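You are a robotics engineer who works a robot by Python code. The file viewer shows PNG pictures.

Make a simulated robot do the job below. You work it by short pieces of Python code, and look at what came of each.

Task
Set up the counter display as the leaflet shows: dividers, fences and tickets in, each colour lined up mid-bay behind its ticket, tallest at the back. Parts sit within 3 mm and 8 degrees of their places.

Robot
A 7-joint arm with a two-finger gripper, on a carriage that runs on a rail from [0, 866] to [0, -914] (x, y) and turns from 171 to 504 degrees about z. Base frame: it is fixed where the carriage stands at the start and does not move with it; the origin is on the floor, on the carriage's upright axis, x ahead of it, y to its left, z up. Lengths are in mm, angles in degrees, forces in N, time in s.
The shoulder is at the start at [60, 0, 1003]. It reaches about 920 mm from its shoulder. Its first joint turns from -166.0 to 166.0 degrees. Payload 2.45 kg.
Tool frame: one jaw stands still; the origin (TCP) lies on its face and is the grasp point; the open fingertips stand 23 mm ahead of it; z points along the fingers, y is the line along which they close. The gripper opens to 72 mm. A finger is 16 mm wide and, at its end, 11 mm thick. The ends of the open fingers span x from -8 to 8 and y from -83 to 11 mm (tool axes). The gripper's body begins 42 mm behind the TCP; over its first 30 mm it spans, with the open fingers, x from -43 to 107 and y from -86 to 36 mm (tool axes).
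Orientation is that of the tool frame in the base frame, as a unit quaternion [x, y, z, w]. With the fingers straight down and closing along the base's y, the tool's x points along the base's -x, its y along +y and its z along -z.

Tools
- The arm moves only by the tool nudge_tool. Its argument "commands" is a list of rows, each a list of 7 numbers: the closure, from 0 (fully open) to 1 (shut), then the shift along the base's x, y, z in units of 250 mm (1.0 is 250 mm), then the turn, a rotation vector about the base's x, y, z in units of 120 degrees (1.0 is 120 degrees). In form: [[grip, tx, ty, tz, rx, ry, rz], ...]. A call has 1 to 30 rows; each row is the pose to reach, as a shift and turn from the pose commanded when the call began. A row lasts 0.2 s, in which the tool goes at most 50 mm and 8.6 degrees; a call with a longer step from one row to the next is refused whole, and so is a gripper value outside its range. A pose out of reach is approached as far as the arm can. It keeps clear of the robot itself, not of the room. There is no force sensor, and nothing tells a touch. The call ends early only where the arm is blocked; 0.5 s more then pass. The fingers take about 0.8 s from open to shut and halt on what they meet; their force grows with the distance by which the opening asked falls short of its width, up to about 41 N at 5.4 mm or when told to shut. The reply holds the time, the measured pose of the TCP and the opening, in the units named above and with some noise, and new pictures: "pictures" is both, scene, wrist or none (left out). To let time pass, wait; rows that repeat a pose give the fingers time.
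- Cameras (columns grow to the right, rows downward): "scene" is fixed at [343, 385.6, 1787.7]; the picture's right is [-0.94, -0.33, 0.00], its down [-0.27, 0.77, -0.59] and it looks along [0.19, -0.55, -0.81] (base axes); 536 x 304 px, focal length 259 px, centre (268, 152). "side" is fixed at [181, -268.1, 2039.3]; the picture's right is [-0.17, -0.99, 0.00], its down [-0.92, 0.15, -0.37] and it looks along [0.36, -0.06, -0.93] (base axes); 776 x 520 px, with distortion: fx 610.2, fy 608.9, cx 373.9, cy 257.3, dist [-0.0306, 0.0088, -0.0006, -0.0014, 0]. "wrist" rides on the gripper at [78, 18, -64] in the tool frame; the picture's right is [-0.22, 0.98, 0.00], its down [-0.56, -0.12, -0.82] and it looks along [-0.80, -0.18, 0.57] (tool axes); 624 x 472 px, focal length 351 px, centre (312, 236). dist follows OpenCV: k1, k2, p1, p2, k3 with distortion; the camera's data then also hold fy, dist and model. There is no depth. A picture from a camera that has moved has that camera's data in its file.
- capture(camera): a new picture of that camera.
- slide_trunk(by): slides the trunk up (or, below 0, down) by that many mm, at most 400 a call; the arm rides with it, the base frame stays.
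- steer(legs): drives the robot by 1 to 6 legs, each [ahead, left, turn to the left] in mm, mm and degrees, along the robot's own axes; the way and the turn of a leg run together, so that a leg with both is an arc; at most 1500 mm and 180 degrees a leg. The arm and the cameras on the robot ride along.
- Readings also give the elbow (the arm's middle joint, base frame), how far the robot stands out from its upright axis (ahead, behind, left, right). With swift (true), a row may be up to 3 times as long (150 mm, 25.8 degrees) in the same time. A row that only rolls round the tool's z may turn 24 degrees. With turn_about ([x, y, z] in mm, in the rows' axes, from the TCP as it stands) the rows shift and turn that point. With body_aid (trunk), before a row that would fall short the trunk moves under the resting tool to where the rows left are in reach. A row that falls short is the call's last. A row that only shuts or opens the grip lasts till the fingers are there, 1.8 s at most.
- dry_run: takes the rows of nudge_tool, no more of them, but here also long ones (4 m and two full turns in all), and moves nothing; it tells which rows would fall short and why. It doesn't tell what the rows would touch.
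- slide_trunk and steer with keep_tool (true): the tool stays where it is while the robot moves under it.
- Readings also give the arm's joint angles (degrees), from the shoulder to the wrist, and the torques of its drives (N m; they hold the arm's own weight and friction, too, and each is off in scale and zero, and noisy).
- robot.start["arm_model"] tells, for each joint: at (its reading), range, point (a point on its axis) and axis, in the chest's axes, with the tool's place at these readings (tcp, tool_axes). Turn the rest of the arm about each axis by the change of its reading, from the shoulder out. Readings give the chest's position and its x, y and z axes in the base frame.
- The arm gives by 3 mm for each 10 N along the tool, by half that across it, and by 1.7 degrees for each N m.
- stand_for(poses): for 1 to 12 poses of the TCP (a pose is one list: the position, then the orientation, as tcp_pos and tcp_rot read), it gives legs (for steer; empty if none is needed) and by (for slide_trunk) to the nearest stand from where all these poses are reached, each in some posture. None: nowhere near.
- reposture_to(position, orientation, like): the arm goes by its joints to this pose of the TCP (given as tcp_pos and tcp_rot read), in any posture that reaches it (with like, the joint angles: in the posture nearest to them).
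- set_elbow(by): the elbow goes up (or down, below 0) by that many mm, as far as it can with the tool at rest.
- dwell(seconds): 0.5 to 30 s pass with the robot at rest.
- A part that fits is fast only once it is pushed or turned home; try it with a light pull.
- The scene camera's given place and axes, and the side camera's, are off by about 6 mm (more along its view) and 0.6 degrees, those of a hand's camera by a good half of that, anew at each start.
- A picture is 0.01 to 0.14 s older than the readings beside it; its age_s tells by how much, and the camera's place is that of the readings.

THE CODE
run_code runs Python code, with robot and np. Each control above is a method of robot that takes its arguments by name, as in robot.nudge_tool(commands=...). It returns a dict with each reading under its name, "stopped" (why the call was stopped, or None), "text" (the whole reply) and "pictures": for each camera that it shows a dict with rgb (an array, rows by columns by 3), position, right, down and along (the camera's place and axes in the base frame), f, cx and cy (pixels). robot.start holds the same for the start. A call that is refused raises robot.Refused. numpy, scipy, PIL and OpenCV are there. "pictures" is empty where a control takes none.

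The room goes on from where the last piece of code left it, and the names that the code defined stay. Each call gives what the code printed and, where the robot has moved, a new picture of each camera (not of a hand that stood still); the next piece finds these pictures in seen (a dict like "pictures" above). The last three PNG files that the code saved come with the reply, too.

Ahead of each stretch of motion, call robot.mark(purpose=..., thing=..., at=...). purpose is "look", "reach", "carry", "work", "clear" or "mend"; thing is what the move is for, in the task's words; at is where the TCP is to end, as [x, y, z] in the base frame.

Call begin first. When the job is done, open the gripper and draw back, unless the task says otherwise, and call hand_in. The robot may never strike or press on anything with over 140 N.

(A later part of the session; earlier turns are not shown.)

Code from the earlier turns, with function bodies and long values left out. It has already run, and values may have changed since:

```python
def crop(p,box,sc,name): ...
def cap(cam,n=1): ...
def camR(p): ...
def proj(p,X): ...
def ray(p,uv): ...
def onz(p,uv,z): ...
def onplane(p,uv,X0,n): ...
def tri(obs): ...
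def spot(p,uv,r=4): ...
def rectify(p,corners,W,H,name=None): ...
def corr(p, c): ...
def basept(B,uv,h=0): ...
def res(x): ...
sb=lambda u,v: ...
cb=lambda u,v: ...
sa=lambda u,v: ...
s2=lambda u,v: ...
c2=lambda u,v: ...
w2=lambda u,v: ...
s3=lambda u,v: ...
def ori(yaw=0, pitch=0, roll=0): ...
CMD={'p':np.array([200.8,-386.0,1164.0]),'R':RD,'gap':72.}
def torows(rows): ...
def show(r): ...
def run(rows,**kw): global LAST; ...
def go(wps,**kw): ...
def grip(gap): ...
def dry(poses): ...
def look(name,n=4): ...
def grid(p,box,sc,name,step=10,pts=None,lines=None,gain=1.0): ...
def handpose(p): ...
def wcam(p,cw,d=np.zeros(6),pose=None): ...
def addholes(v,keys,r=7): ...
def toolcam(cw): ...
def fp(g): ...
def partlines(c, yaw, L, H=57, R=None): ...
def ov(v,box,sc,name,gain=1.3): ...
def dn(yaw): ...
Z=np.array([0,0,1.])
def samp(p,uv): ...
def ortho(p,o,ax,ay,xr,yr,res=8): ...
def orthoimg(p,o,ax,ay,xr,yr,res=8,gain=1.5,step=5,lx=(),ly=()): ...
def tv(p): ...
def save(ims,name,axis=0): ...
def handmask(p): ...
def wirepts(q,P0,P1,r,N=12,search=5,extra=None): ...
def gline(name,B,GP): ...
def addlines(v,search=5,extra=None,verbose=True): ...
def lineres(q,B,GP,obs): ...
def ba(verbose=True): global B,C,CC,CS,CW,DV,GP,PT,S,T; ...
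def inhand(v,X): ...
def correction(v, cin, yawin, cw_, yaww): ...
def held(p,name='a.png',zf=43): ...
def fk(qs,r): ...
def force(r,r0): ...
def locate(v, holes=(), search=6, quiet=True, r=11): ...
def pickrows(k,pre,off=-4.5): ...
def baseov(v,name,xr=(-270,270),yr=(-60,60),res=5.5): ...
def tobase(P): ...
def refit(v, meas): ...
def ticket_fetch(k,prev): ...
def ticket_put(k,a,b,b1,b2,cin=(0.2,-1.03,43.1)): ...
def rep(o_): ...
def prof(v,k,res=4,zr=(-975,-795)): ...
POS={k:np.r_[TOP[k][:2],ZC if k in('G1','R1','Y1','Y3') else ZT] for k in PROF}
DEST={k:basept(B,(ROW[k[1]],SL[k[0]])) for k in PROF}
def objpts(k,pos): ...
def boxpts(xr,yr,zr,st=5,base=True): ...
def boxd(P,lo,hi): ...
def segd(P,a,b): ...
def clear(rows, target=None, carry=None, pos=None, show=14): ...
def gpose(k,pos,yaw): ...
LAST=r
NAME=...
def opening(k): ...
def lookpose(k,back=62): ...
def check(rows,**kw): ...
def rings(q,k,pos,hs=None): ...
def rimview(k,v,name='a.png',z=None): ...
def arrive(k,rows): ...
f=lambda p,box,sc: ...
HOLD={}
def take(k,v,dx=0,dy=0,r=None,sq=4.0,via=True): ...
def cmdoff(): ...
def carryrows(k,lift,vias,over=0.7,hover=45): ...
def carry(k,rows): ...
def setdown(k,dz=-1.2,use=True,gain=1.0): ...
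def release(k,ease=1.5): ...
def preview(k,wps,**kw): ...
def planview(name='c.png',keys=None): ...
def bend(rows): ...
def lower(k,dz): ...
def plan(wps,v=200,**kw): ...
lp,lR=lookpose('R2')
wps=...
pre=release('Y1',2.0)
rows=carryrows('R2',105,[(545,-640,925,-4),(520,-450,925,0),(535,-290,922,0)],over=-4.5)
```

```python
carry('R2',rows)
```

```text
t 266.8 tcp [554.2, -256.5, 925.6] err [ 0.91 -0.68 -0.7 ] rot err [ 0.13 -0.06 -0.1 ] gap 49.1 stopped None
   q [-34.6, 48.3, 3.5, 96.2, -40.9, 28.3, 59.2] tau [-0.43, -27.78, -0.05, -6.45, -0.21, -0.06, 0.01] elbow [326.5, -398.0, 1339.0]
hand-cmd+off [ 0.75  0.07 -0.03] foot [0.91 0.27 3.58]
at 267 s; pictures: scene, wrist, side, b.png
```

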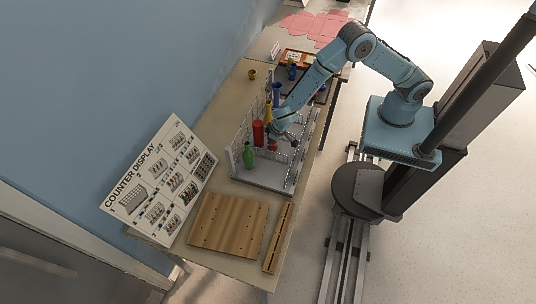

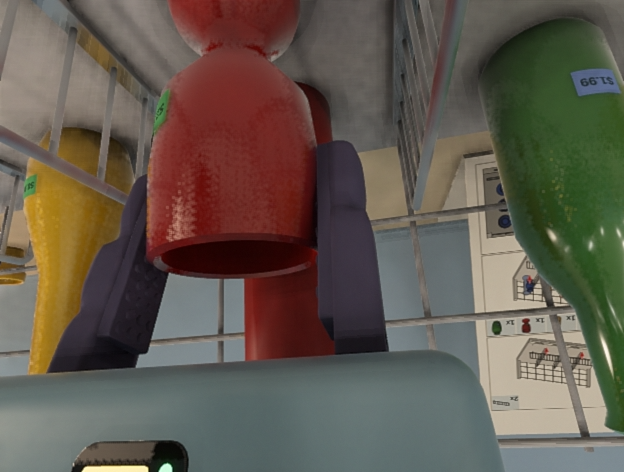

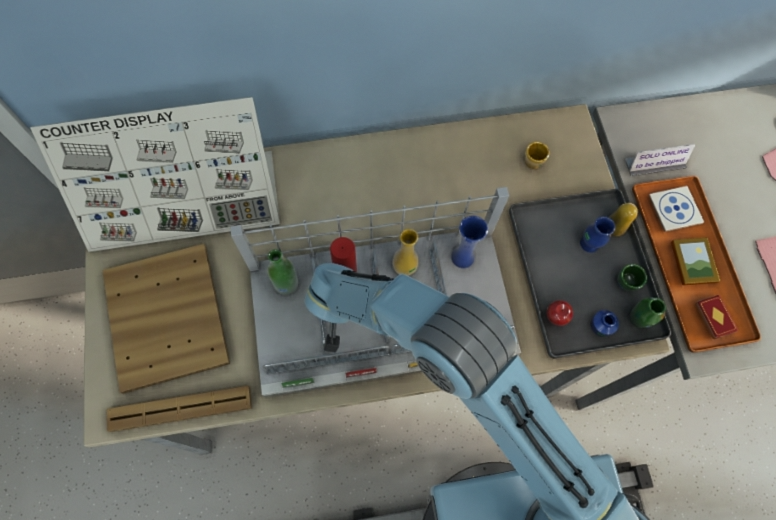

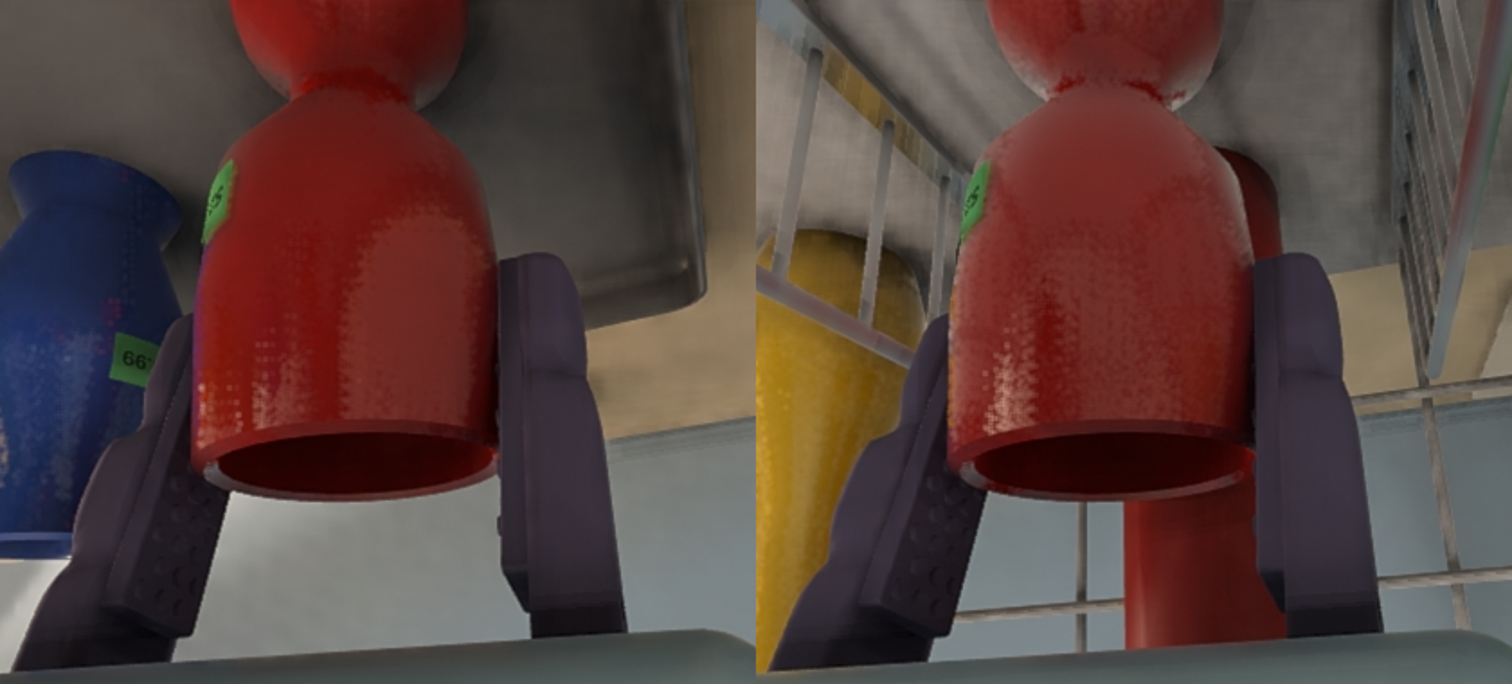

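```python
HOLD['R2']['tgt']=HOLD['R2']['tgt']+np.array([-.5,-.1,0]); setdown('R2',dz=-1.7,use=False)
```

```text
t 267.4 tcp [551.4, -256.3, 921.7] err [-1.39 -0.38  1.6 ] rot err [ 0.23 -0.06  0.04] gap 49.1 stopped None
   q [-34.9, 48.7, 3.2, 96.4, -40.9, 27.6, 59.8] tau [-0.07, -24.53, -0.5, -4.42, -0.11, 0.19, -0.06] elbow [327.0, -397.8, 1337.4]
force [1.08 1.86 5.21]
hand-cmd+off [-0.55  0.35  2.24] foot [-0.92  0.58 -0.39]
at 267 s; pictures: scene, wrist, side, b.png
```

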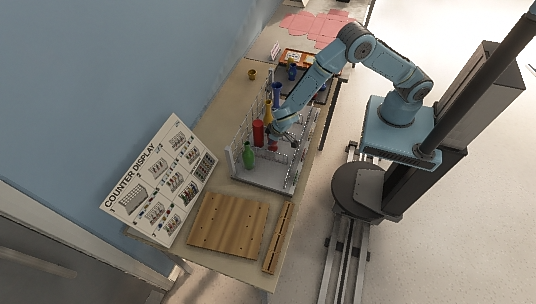

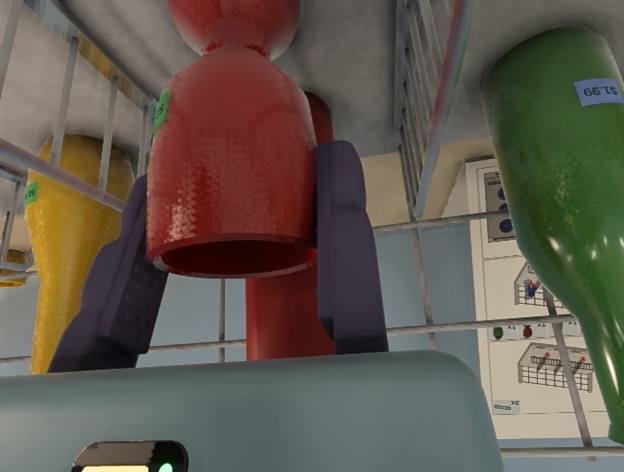

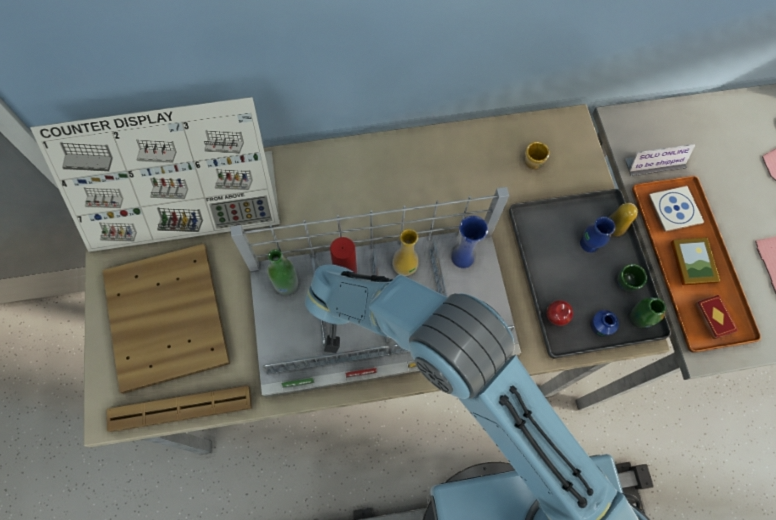

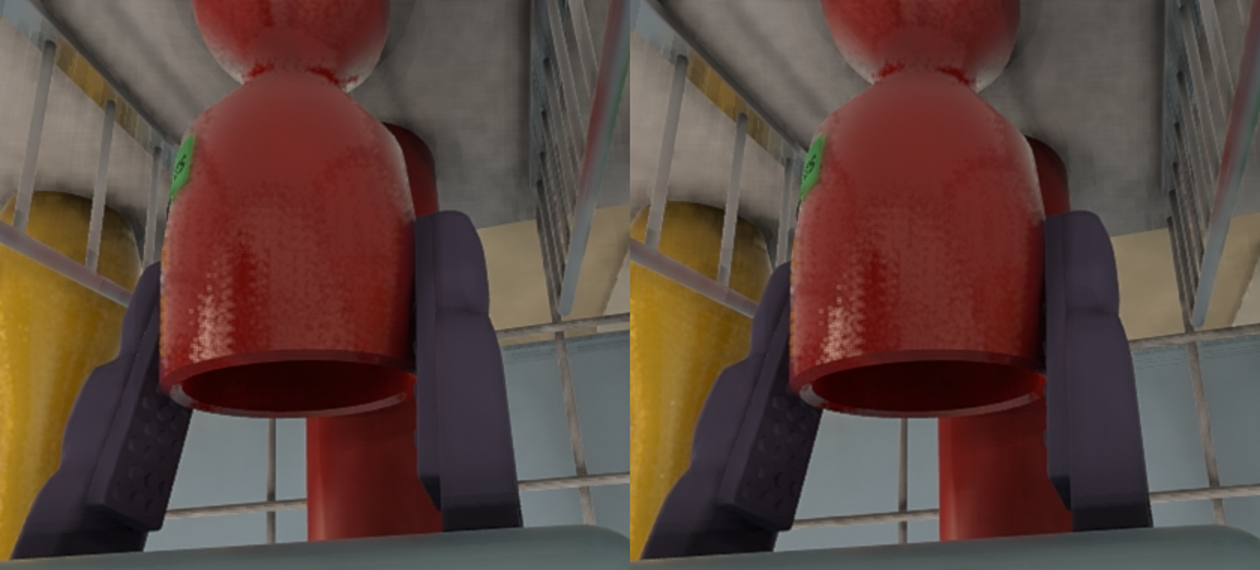

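```python
lp,lR=lookpose('B2'); print(lp)
wps=[(np.array([522,-300,985.]),None),(np.array([520,-600,995.]),ori(-8,18),opening('B2')),(lp+np.array([-25,45,20.]),lR),(lp,lR,opening('B2'),150)]
preview('R2',wps,v=220,blend=70)
```

```text
[ 603.75 -793.15  964.07]
rows 15
  reach 526 
every row is in reach
at 267 s; pictures: scene, wrist, side
```

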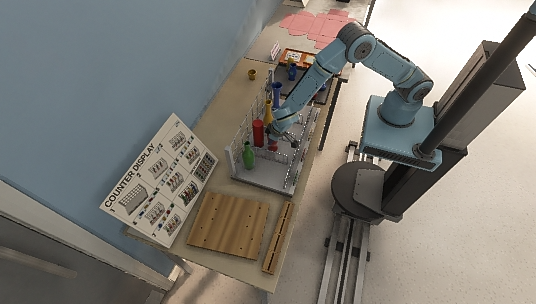

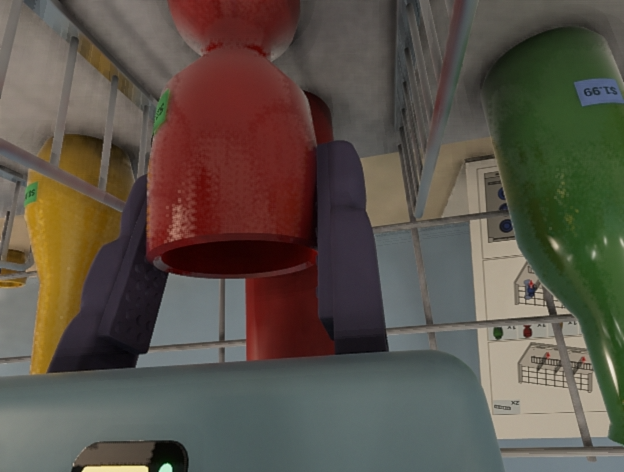

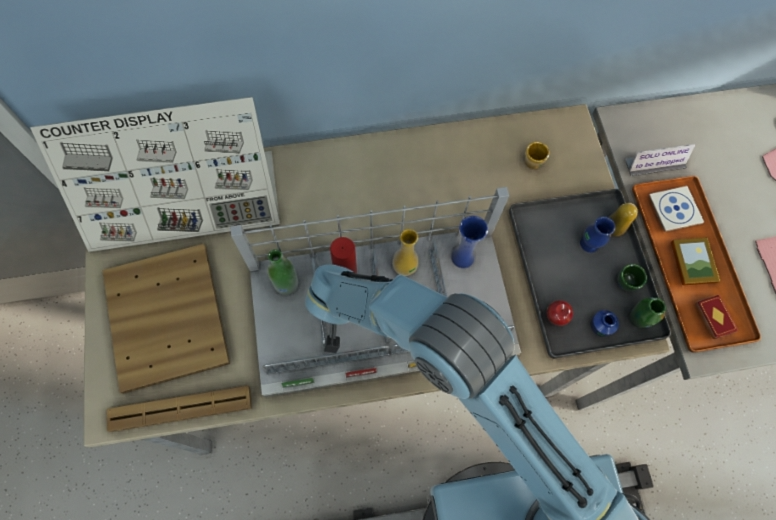

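```python
from scipy.spatial.transform import Slerp, Rotation as Rot
def dense(rows,start=None,n=5):
    out=[]; prev=start or (CMD['p'],CMD['R'],rows[0][2])
    for r_ in rows:
        sl=Slerp([0,1],Rot.concatenate([prev[1],r_[1]]))
        for t in np.linspace(0,1,n+1)[1:]: out.append((prev[0]+(r_[0]-prev[0])*t,sl(t),prev[2]+(r_[2]-prev[2])*t))
        prev=r_
    return out
def prerows(k,extra=12,up=48,side=3.5):
    R=CMD['R']; s=CMD['p']+2*Z; gp=min(72,LAST['finger_gap']+extra)
    return [(s+R.apply([0,side,-5]),R,gp,40),(s+R.apply([0,side+.5,-up]),R,gp,150)],gp
def preview2(k,wps,extra=12,up=48,side=3.5,**kw):
    pre,gp=prerows(k,extra,up,side); keep=CMD['gap']; CMD['gap']=gp
    rows=plan(pre+wps,**kw); CMD['gap']=keep
    pos=dict(POS); pos[k]=DEST[k]; D=dense(rows)
    for i in range(0,7):
        print(i,rows[i][0].round(1),end=' '); clear(D[5*i:5*i+5],pos=pos,show=12)
    clear(D[35:],pos=pos); check(rows[3:],pos=pos)
def release2(k,extra=12,up=48,side=3.5):
    pre,gp=prerows(k,extra,up,side); R=CMD['R']; s=CMD['p']+2*Z
    robot.mark(purpose='clear',thing=NAME[k],at=pre[-1][0].round(1).tolist())
    run([(s,R,CMD['gap']+(gp-CMD['gap'])*.5),(s,R,gp)]); POS[k]=DEST[k].copy(); return pre
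preview2('R2',wps,up=58,v=220,blend=70)
```

```text
0 [ 551.5 -253.2  925.6]   reach 549 R2-fing 0; div-fing 11
1 [ 547.3 -252.3  939.1]   reach 548 R2-fing 2
2 [ 538.5 -253.8  964.9]   reach 545 R2-fing 3
3 [ 529.3 -273.   980.5]   reach 536 
4 [ 522.2 -314.9  985.4]   reach 516 
5 [ 521.6 -358.2  986.9]   reach 488 
6 [ 521.3 -401.6  988.4]   reach 466 
  reach 526 
rows 15
  reach 526 
every row is in reach
at 267 s; pictures: scene, wrist, side
```

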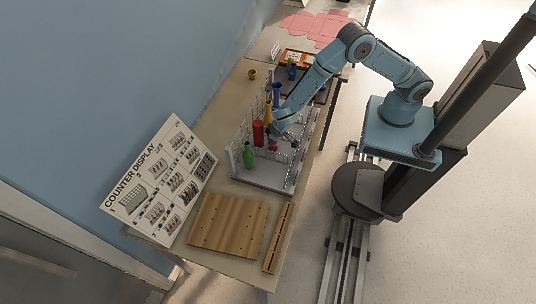

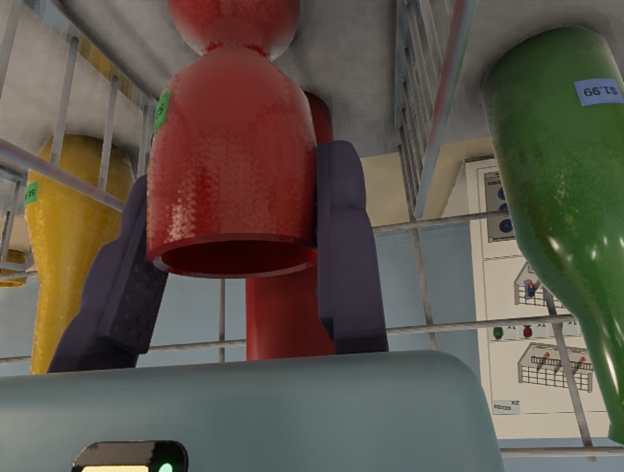

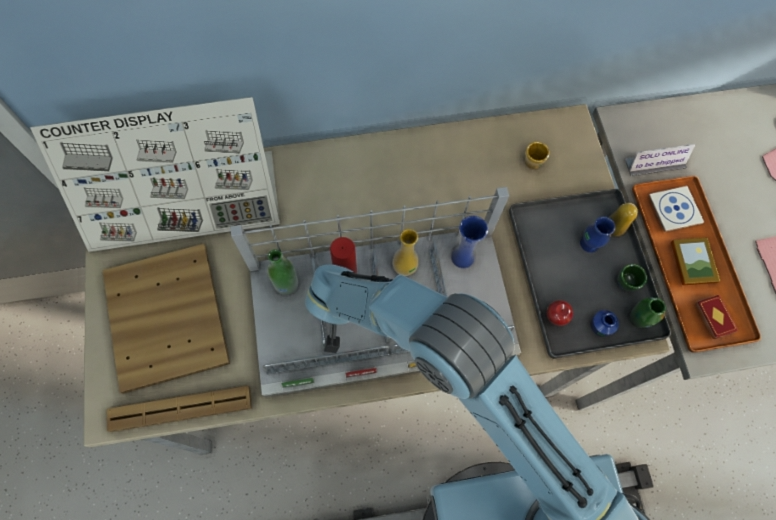

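```python
wps=[(np.array([522,-320,992.]),None),(np.array([520,-600,995.]),ori(-8,18),opening('B2')),(lp+np.array([-25,45,20.]),lR),(lp,lR,opening('B2'),150)]
pre=release2('R2',extra=13,up=66,side=4.5); arrive('B2',plan(pre+wps,v=220,blend=60)); planview(keys=['R1','R2','Y1','B1'])
```

```text
t 268.1 tcp [551.3, -256.6, 921.6] err [-1.49 -0.68 -0.5 ] rot err [ 0.24 -0.19 -0.08] gap 61.9 stopped None
   q [-34.9, 48.6, 3.1, 96.6, -40.9, 27.3, 60.0] tau [-0.81, -26.84, 0.04, -6.03, -0.21, 0.0, -0.07] elbow [328.2, -397.9, 1336.9]
t 272.1 tcp [604.4, -793.2, 963.7] err [ 0.65 -0.05 -0.37] rot err [-0.23 -0.08  0.19] gap 55.9 stopped None
   q [35.9, 43.9, 21.0, 101.1, -40.5, 25.4, 16.0] tau [-0.33, -25.17, 2.79, -5.66, -0.16, -0.39, 0.01] elbow [319.4, -756.1, 1365.6]
at 272 s; pictures: scene, wrist, side, a.png, b.png, c.png
```

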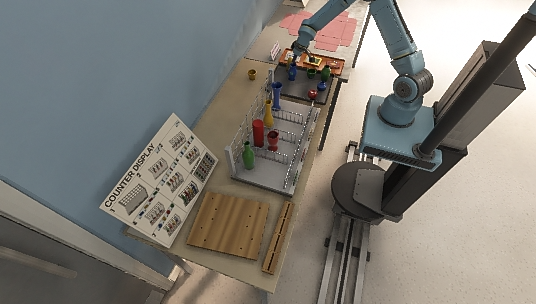

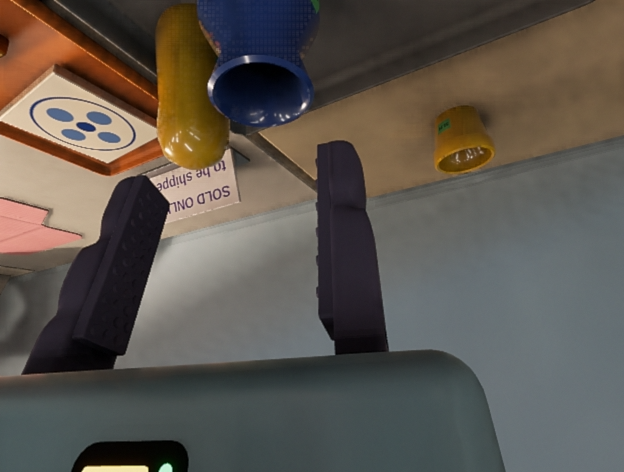

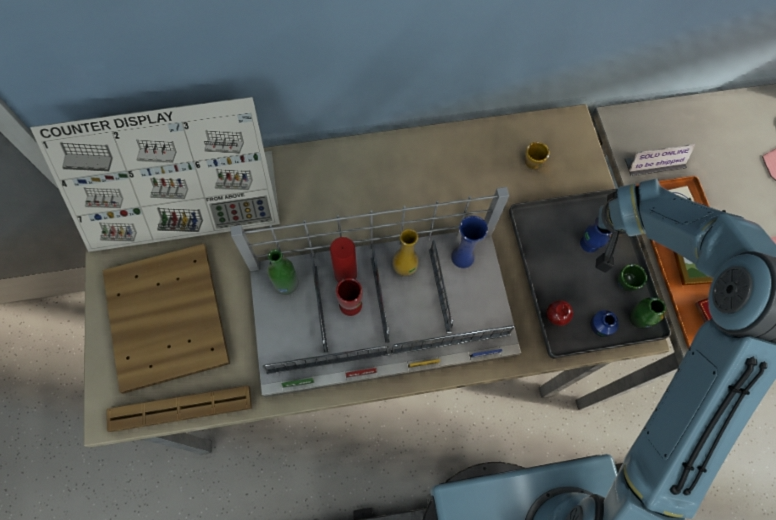

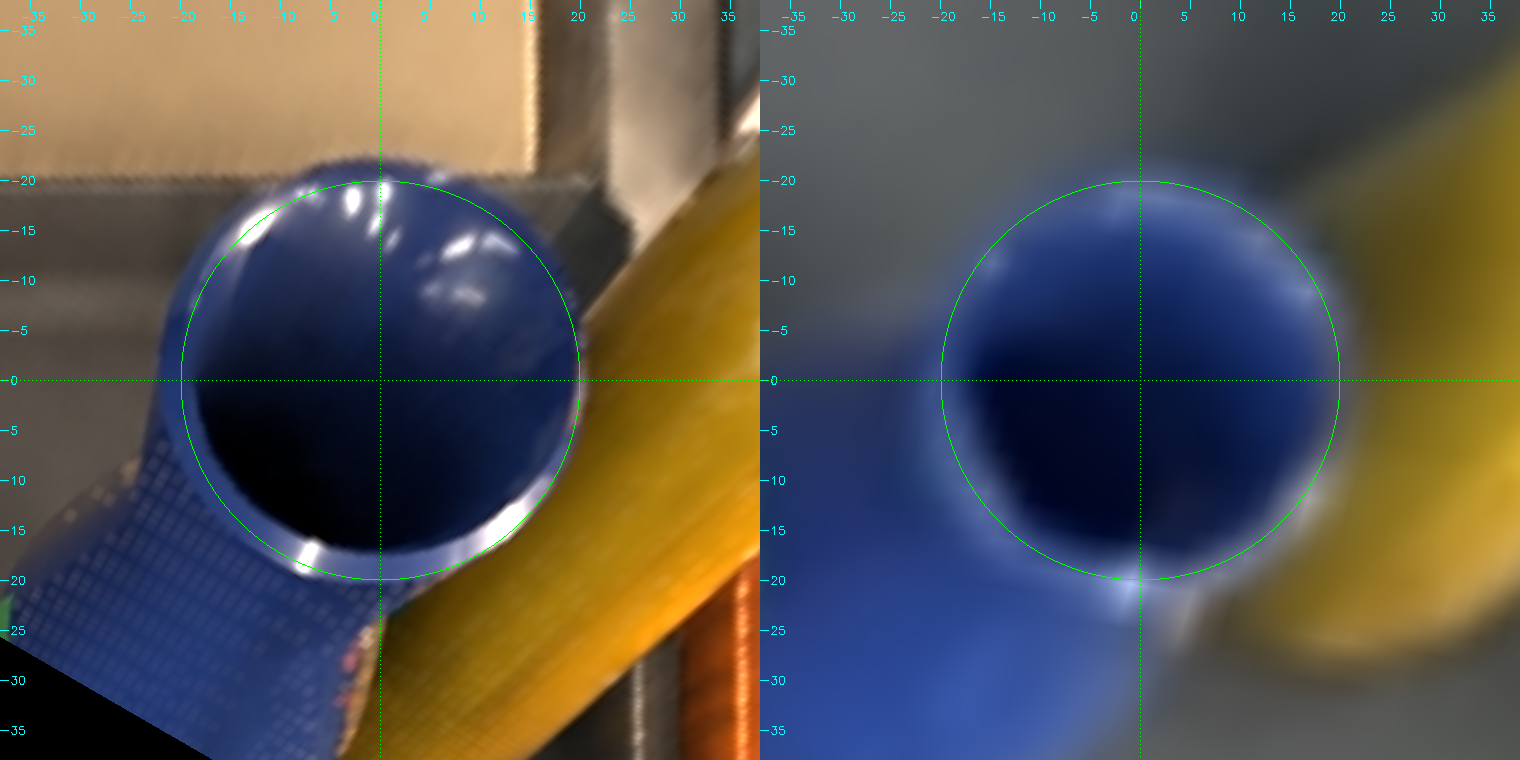

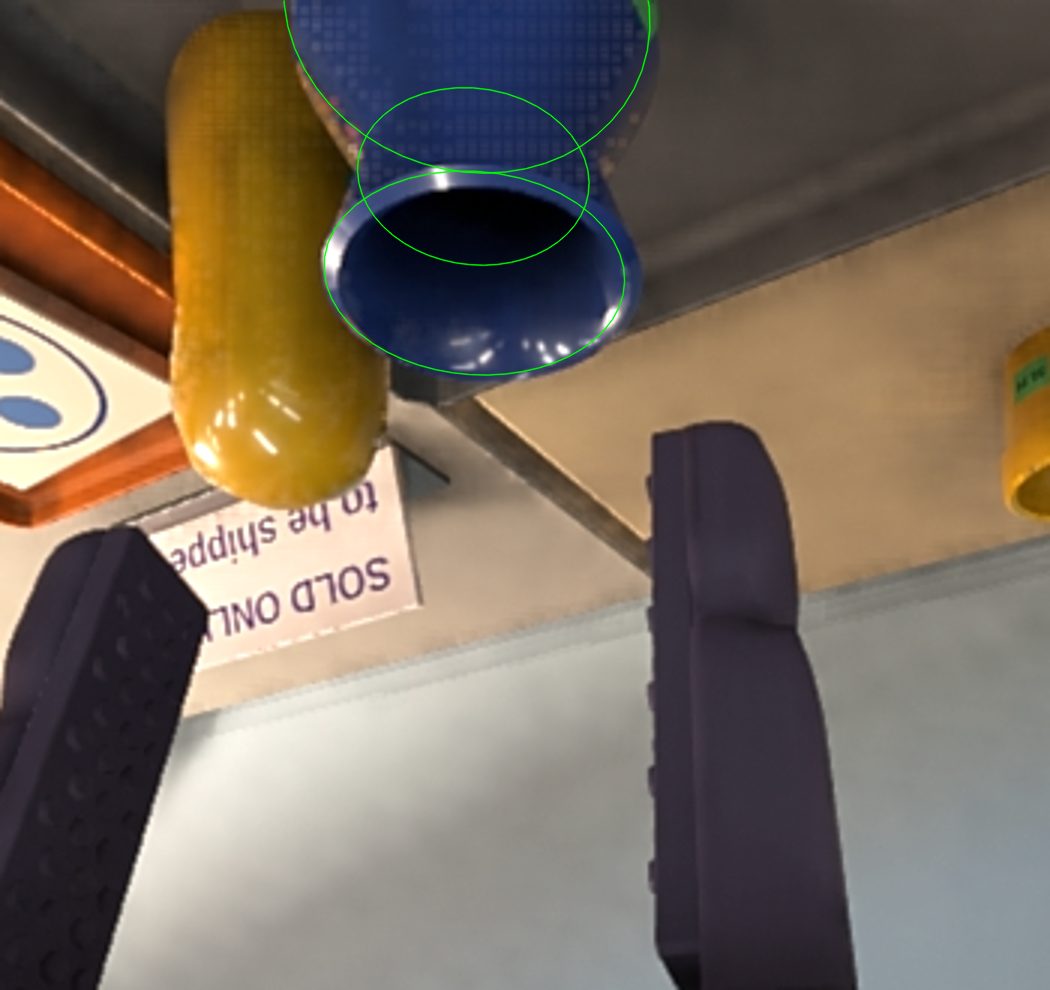

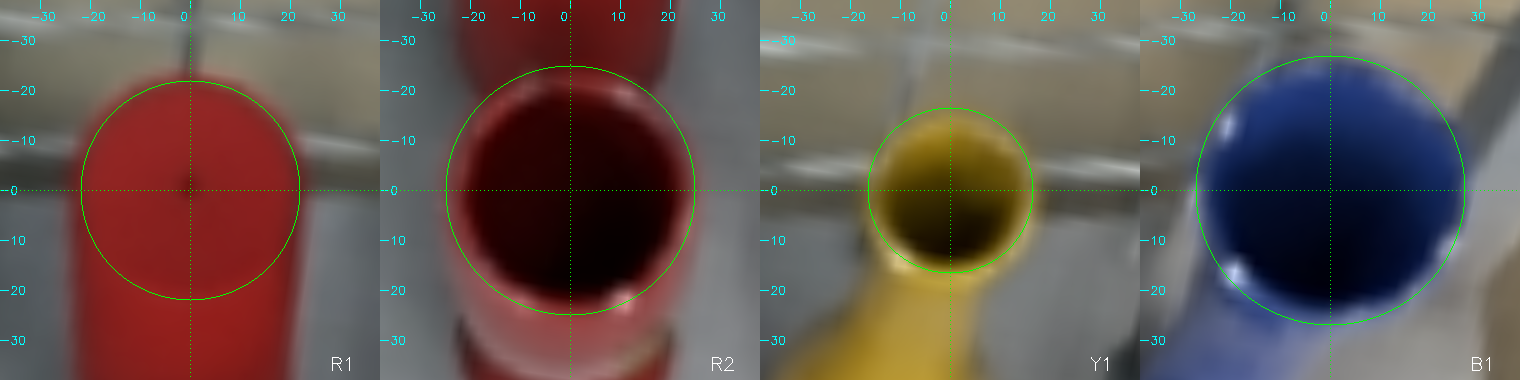

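```python
take('B2','B2_1',0.6,0.7,21.1,sq=4.8)
rows=carryrows('B2',70,[(560,-690,900,-6),(545,-590,890,0)],over=-4.5,hover=40)
```

```text
reach 545 
t 274.4 tcp [620.7, -803.0, 906.0] err [-1.16 -2.    0.59] rot err [ 0.1  -0.35  0.13] gap 39.1 stopped None
   q [33.2, 51.4, 17.2, 97.1, -41.1, 20.3, 18.5] tau [-0.55, -26.87, 2.47, -5.96, -0.06, -0.18, -0.07] elbow [350.3, -761.6, 1319.7]
off [0.5  0.47 0.3 ] tgt [ 552.28 -510.82  935.07]
  reach 545
at 274 s; pictures: scene, wrist, side, b.png
```

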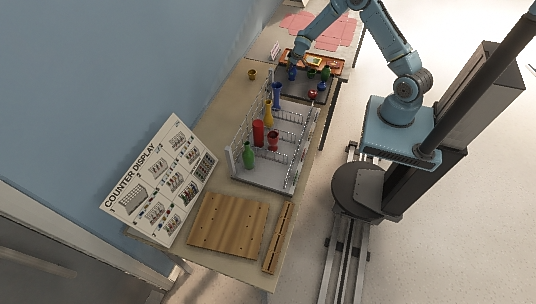

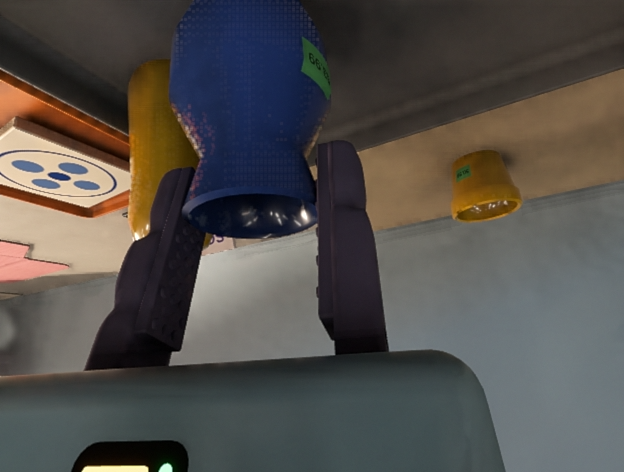

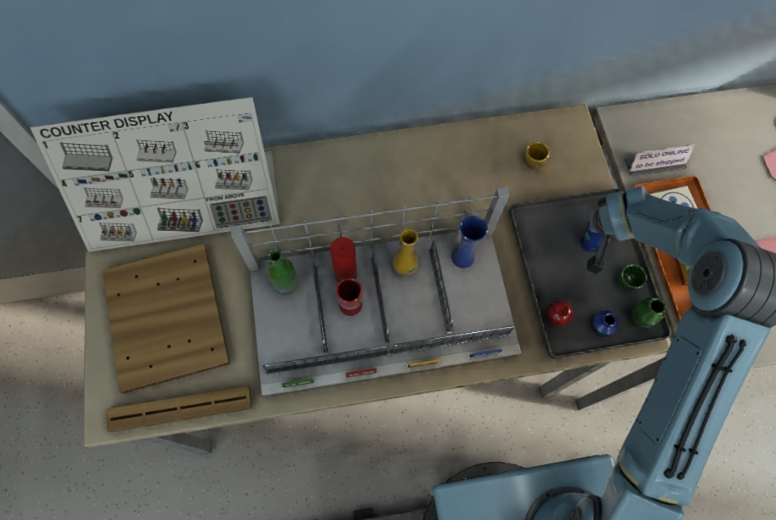

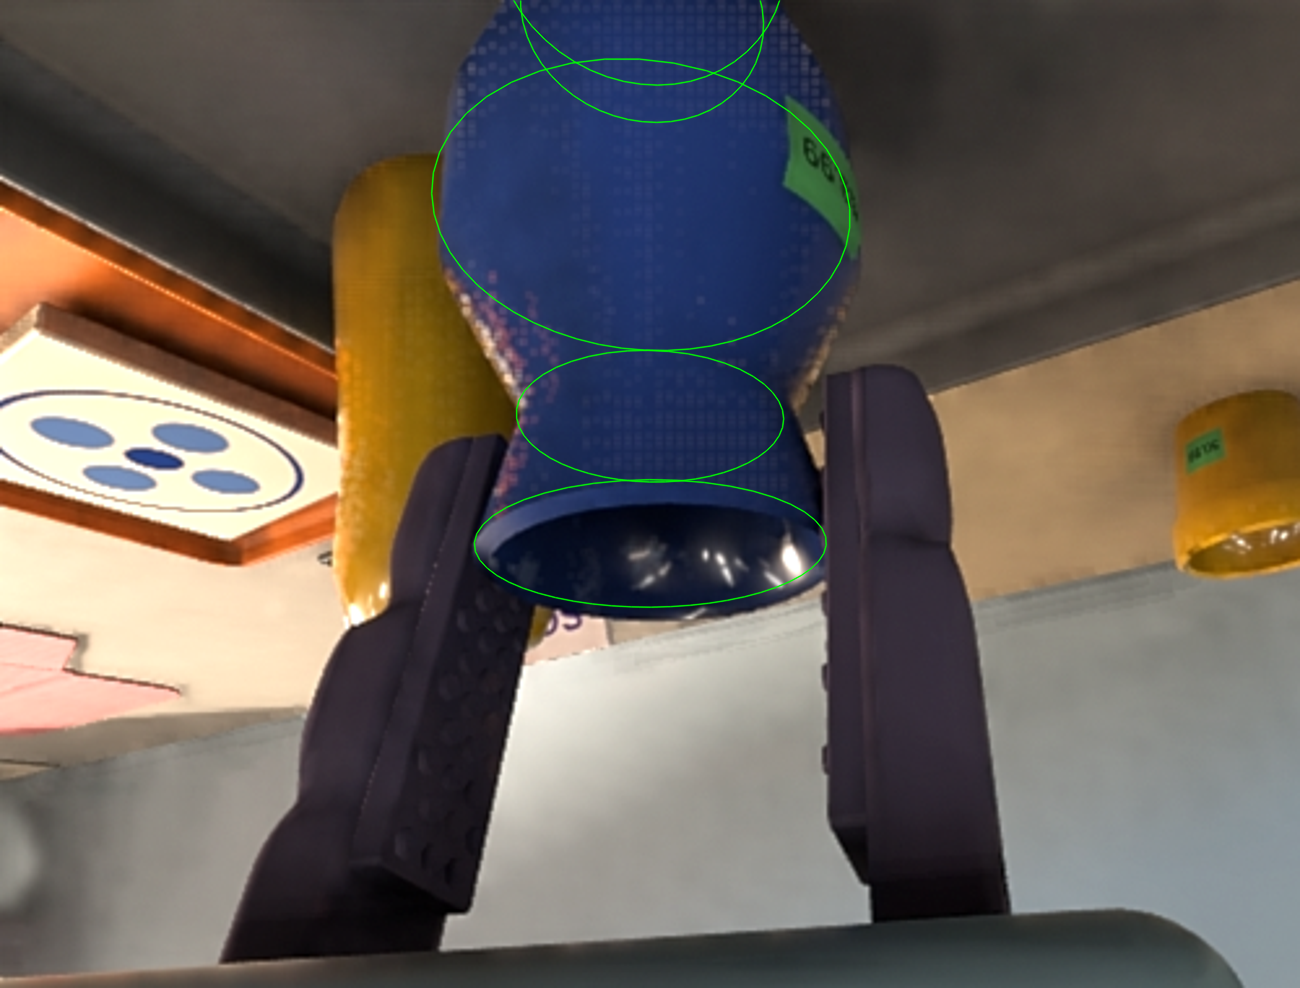

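```python
carry('B2',rows)
```

```text
t 277.9 tcp [550.6, -511.8, 939.9] err [-1.68 -0.98  0.33] rot err [0.11 0.17 0.02] gap 39.1 stopped None
   q [-7.7, 37.9, 2.4, 119.0, -40.4, 8.1, 45.1] tau [-0.36, -23.14, 0.22, -4.6, 0.0, -0.1, -0.05] elbow [337.6, -546.4, 1394.8]
hand-cmd+off [-0.61 -0.72 -0.38] foot [-0.82 -0.64  3.77]
at 278 s; pictures: scene, wrist, side, b.png
```

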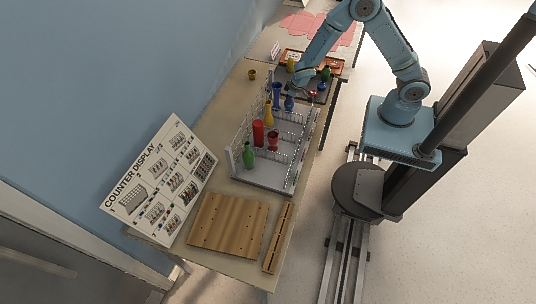

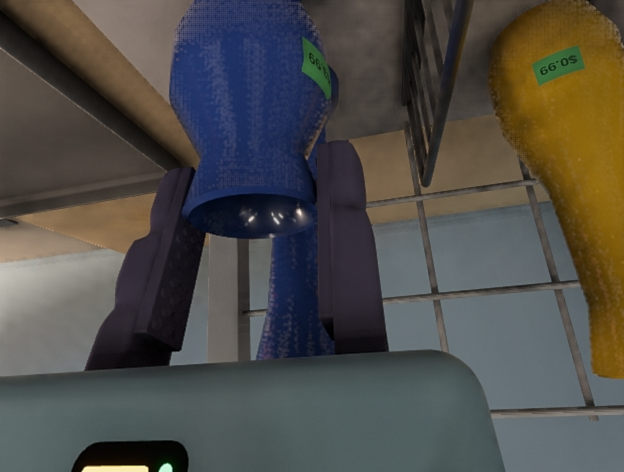

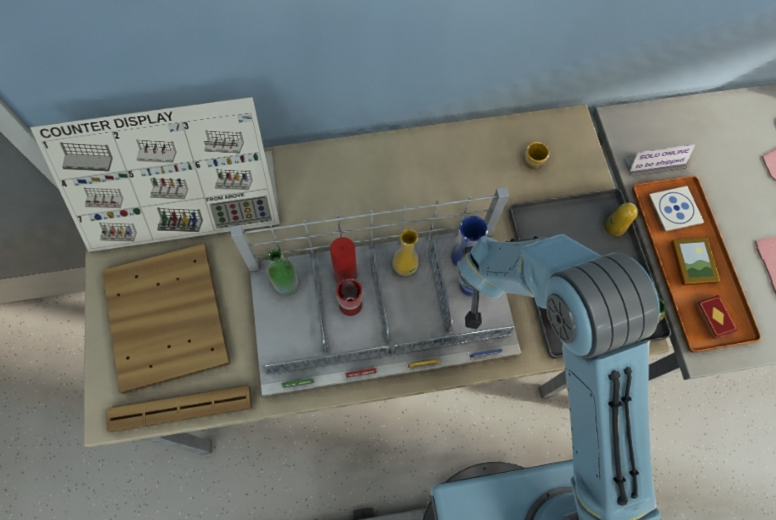

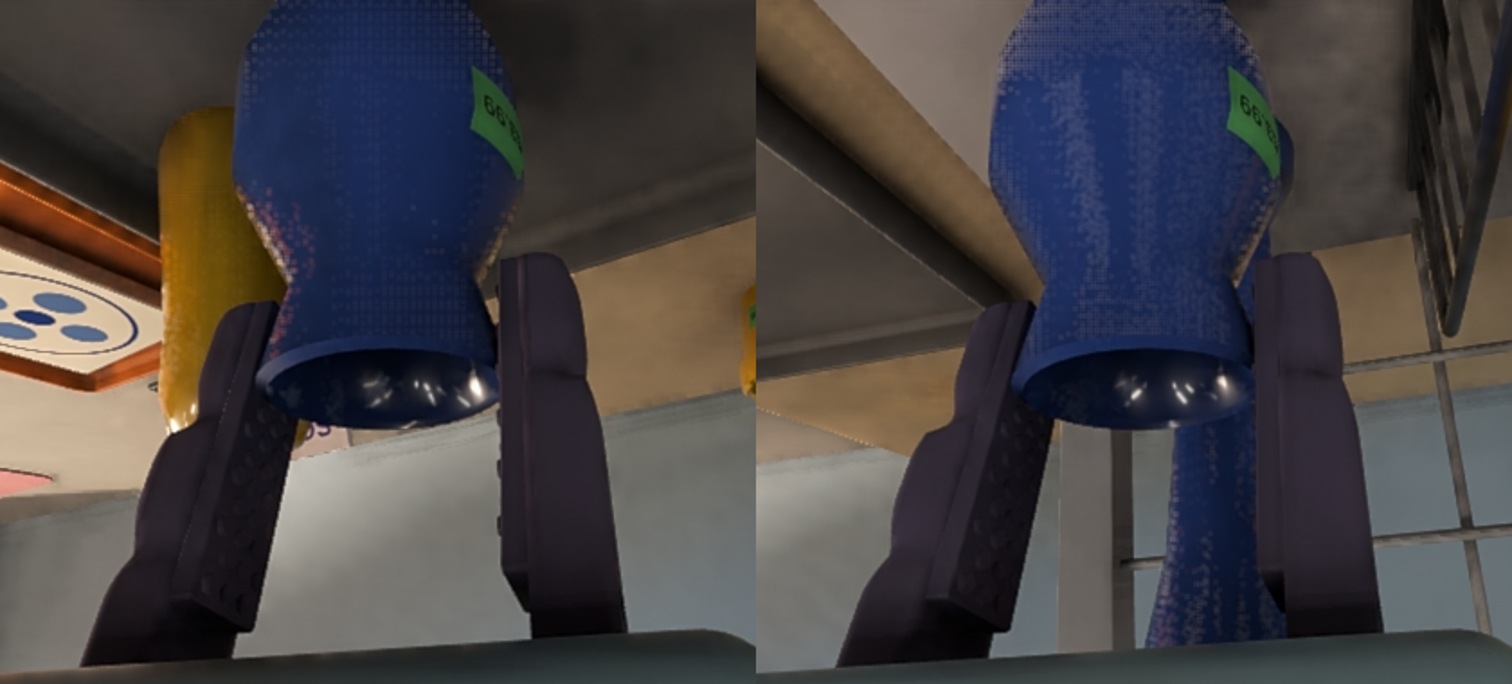

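```python
HOLD['B2']['tgt']=HOLD['B2']['tgt']+np.array([-.1,.4,0]); setdown('B2',dz=-1.5,use=False)
```

```text
t 278.4 tcp [552.0, -510.4, 935.1] err [-0.18  0.02  1.53] rot err [0.11 0.05 0.02] gap 39.1 stopped None
   q [-8.6, 38.4, 1.4, 119.0, -40.3, 7.1, 45.7] tau [-0.97, -19.34, 0.31, -3.87, 0.06, -0.18, -0.03] elbow [340.2, -542.7, 1391.6]
force [-1.7  -1.46  8.98]
hand-cmd+off [-0.41  0.83  1.27] foot [-0.48  1.36 -0.59]
at 278 s; pictures: scene, wrist, side, b.png
```

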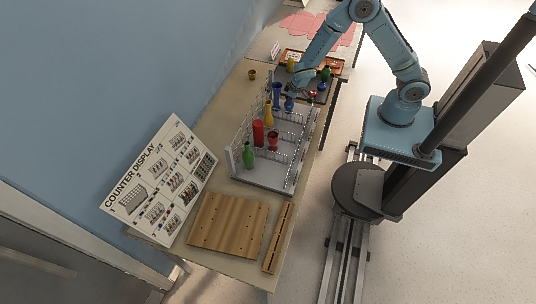

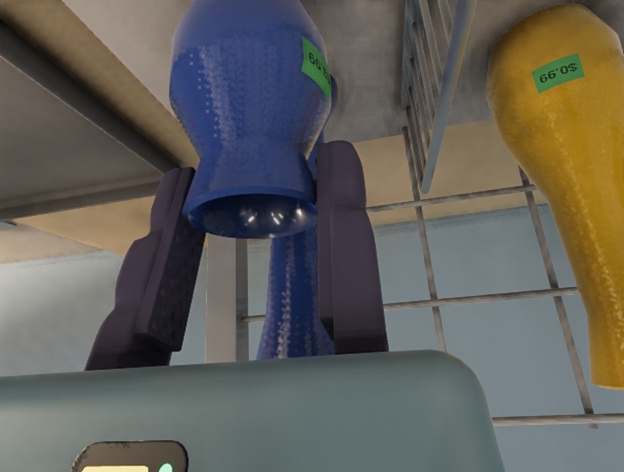

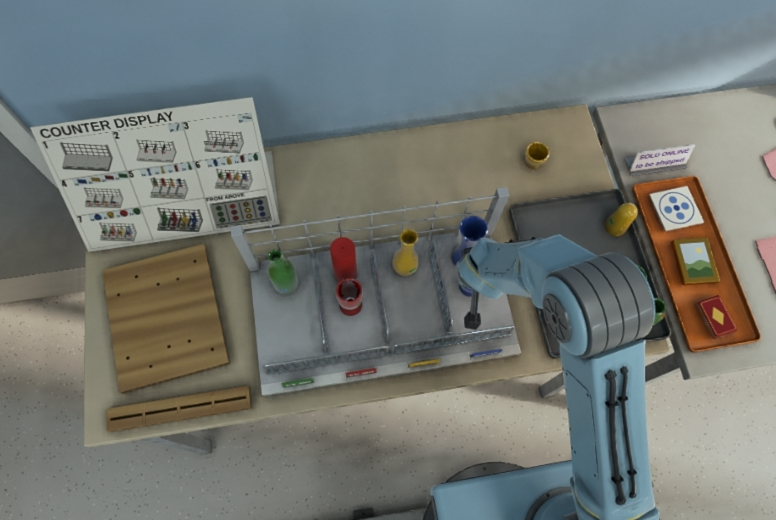

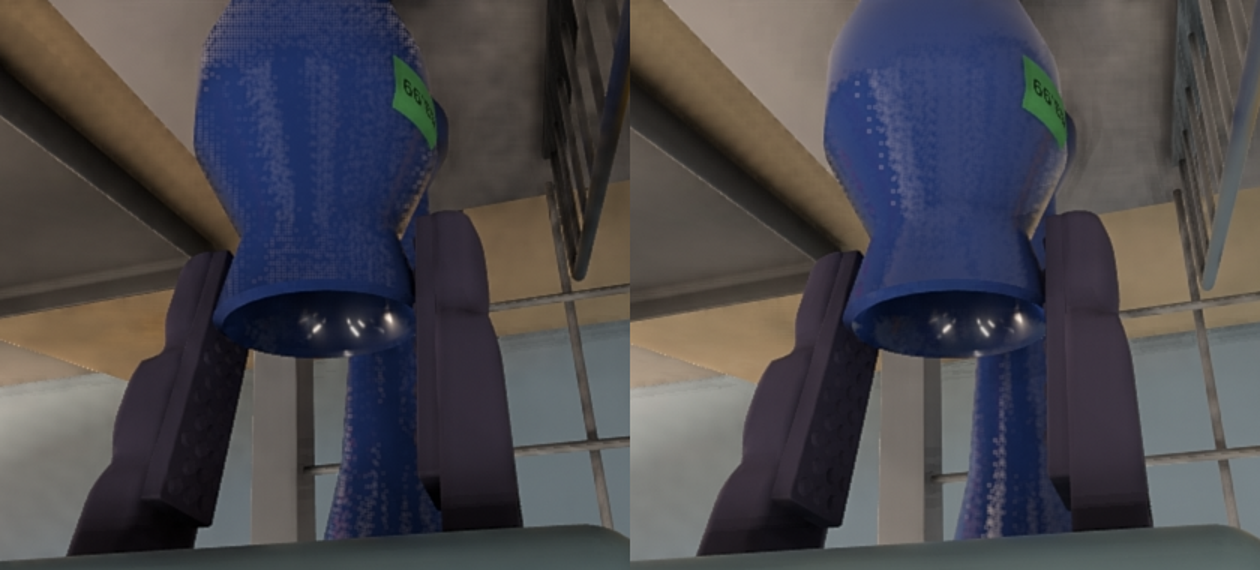

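```python
lp,lR=lookpose('Y2',back=70); print(lp)
wps=[(np.array([545,-610,992.]),ori(-5,18)),(lp+np.array([-30,70,25.]),lR,opening('Y2')),(lp,lR,opening('Y2'),150)]
preview2('B2',wps,extra=15,up=52,side=4.5,v=220,blend=60)
```

```text
[ 636.45 -864.63  942.34]
0 [ 551.  -507.2  938.7]   reach 442 B2-fing 1
1 [ 547.2 -505.8  951. ]   reach 441 B2-fing 4
2 [ 539.6 -508.1  975.3]   reach 438 B2-fing 6
3 [ 538.4 -531.9  986.8]   reach 432 
4 [ 542.3 -574.6  989.4]   reach 431 
5 [ 549.6 -616.5  989.2]   reach 438 
6 [ 560.8 -657.5  985.6]   reach 453 
  reach 583 
rows 11
  reach 583 
every row is in reach
at 278 s; pictures: scene, wrist, side
```

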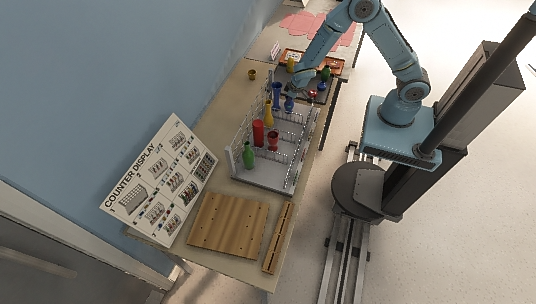

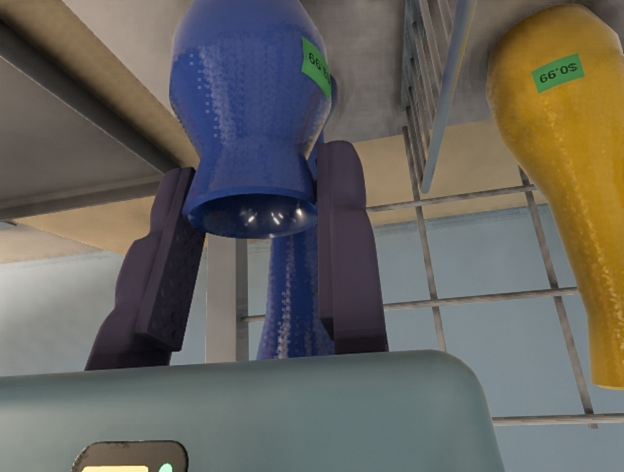

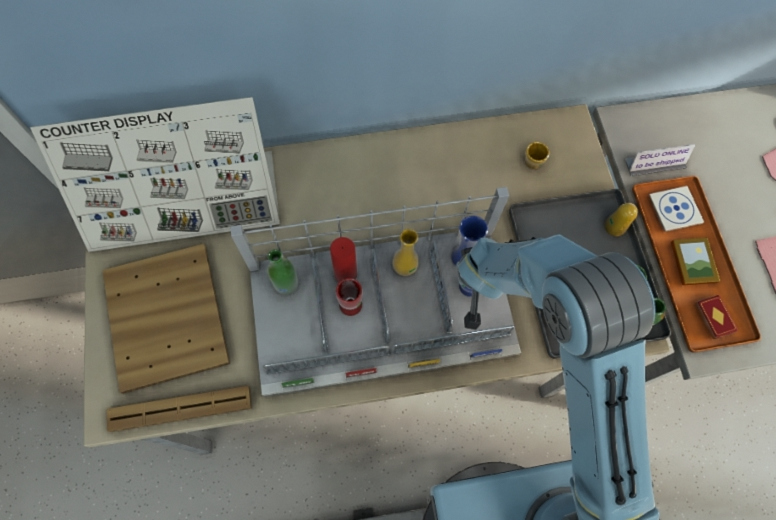

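```python
pre=release2('B2',extra=15,up=58,side=4.5); arrive('Y2',plan(pre+wps,v=220,blend=60)); planview(keys=['R2','Y1','B1','B2'])
```

```text
t 279.1 tcp [552.0, -510.3, 935.1] err [-0.18  0.12 -0.47] rot err [0.   0.05 0.  ] gap 54.1 stopped None
   q [-8.8, 38.3, 1.3, 119.1, -40.2, 7.1, 45.7] tau [-0.32, -22.63, 0.73, -4.44, -0.07, -0.14, -0.03] elbow [335.1, -544.1, 1392.4]
t 282.3 tcp [636.4, -865.3, 942.0] err [-0.05 -0.67 -0.34] rot err [ 0.14 -0.01 -0.03] gap 57.5 stopped None
   q [39.4, 52.3, 21.1, 87.1, -39.1, 32.0, 9.2] tau [-0.74, -28.67, 2.73, -6.14, -0.12, -0.32, -0.01] elbow [332.5, -795.6, 1318.9]
at 282 s; pictures: scene, wrist, side, a.png, b.png, c.png
```

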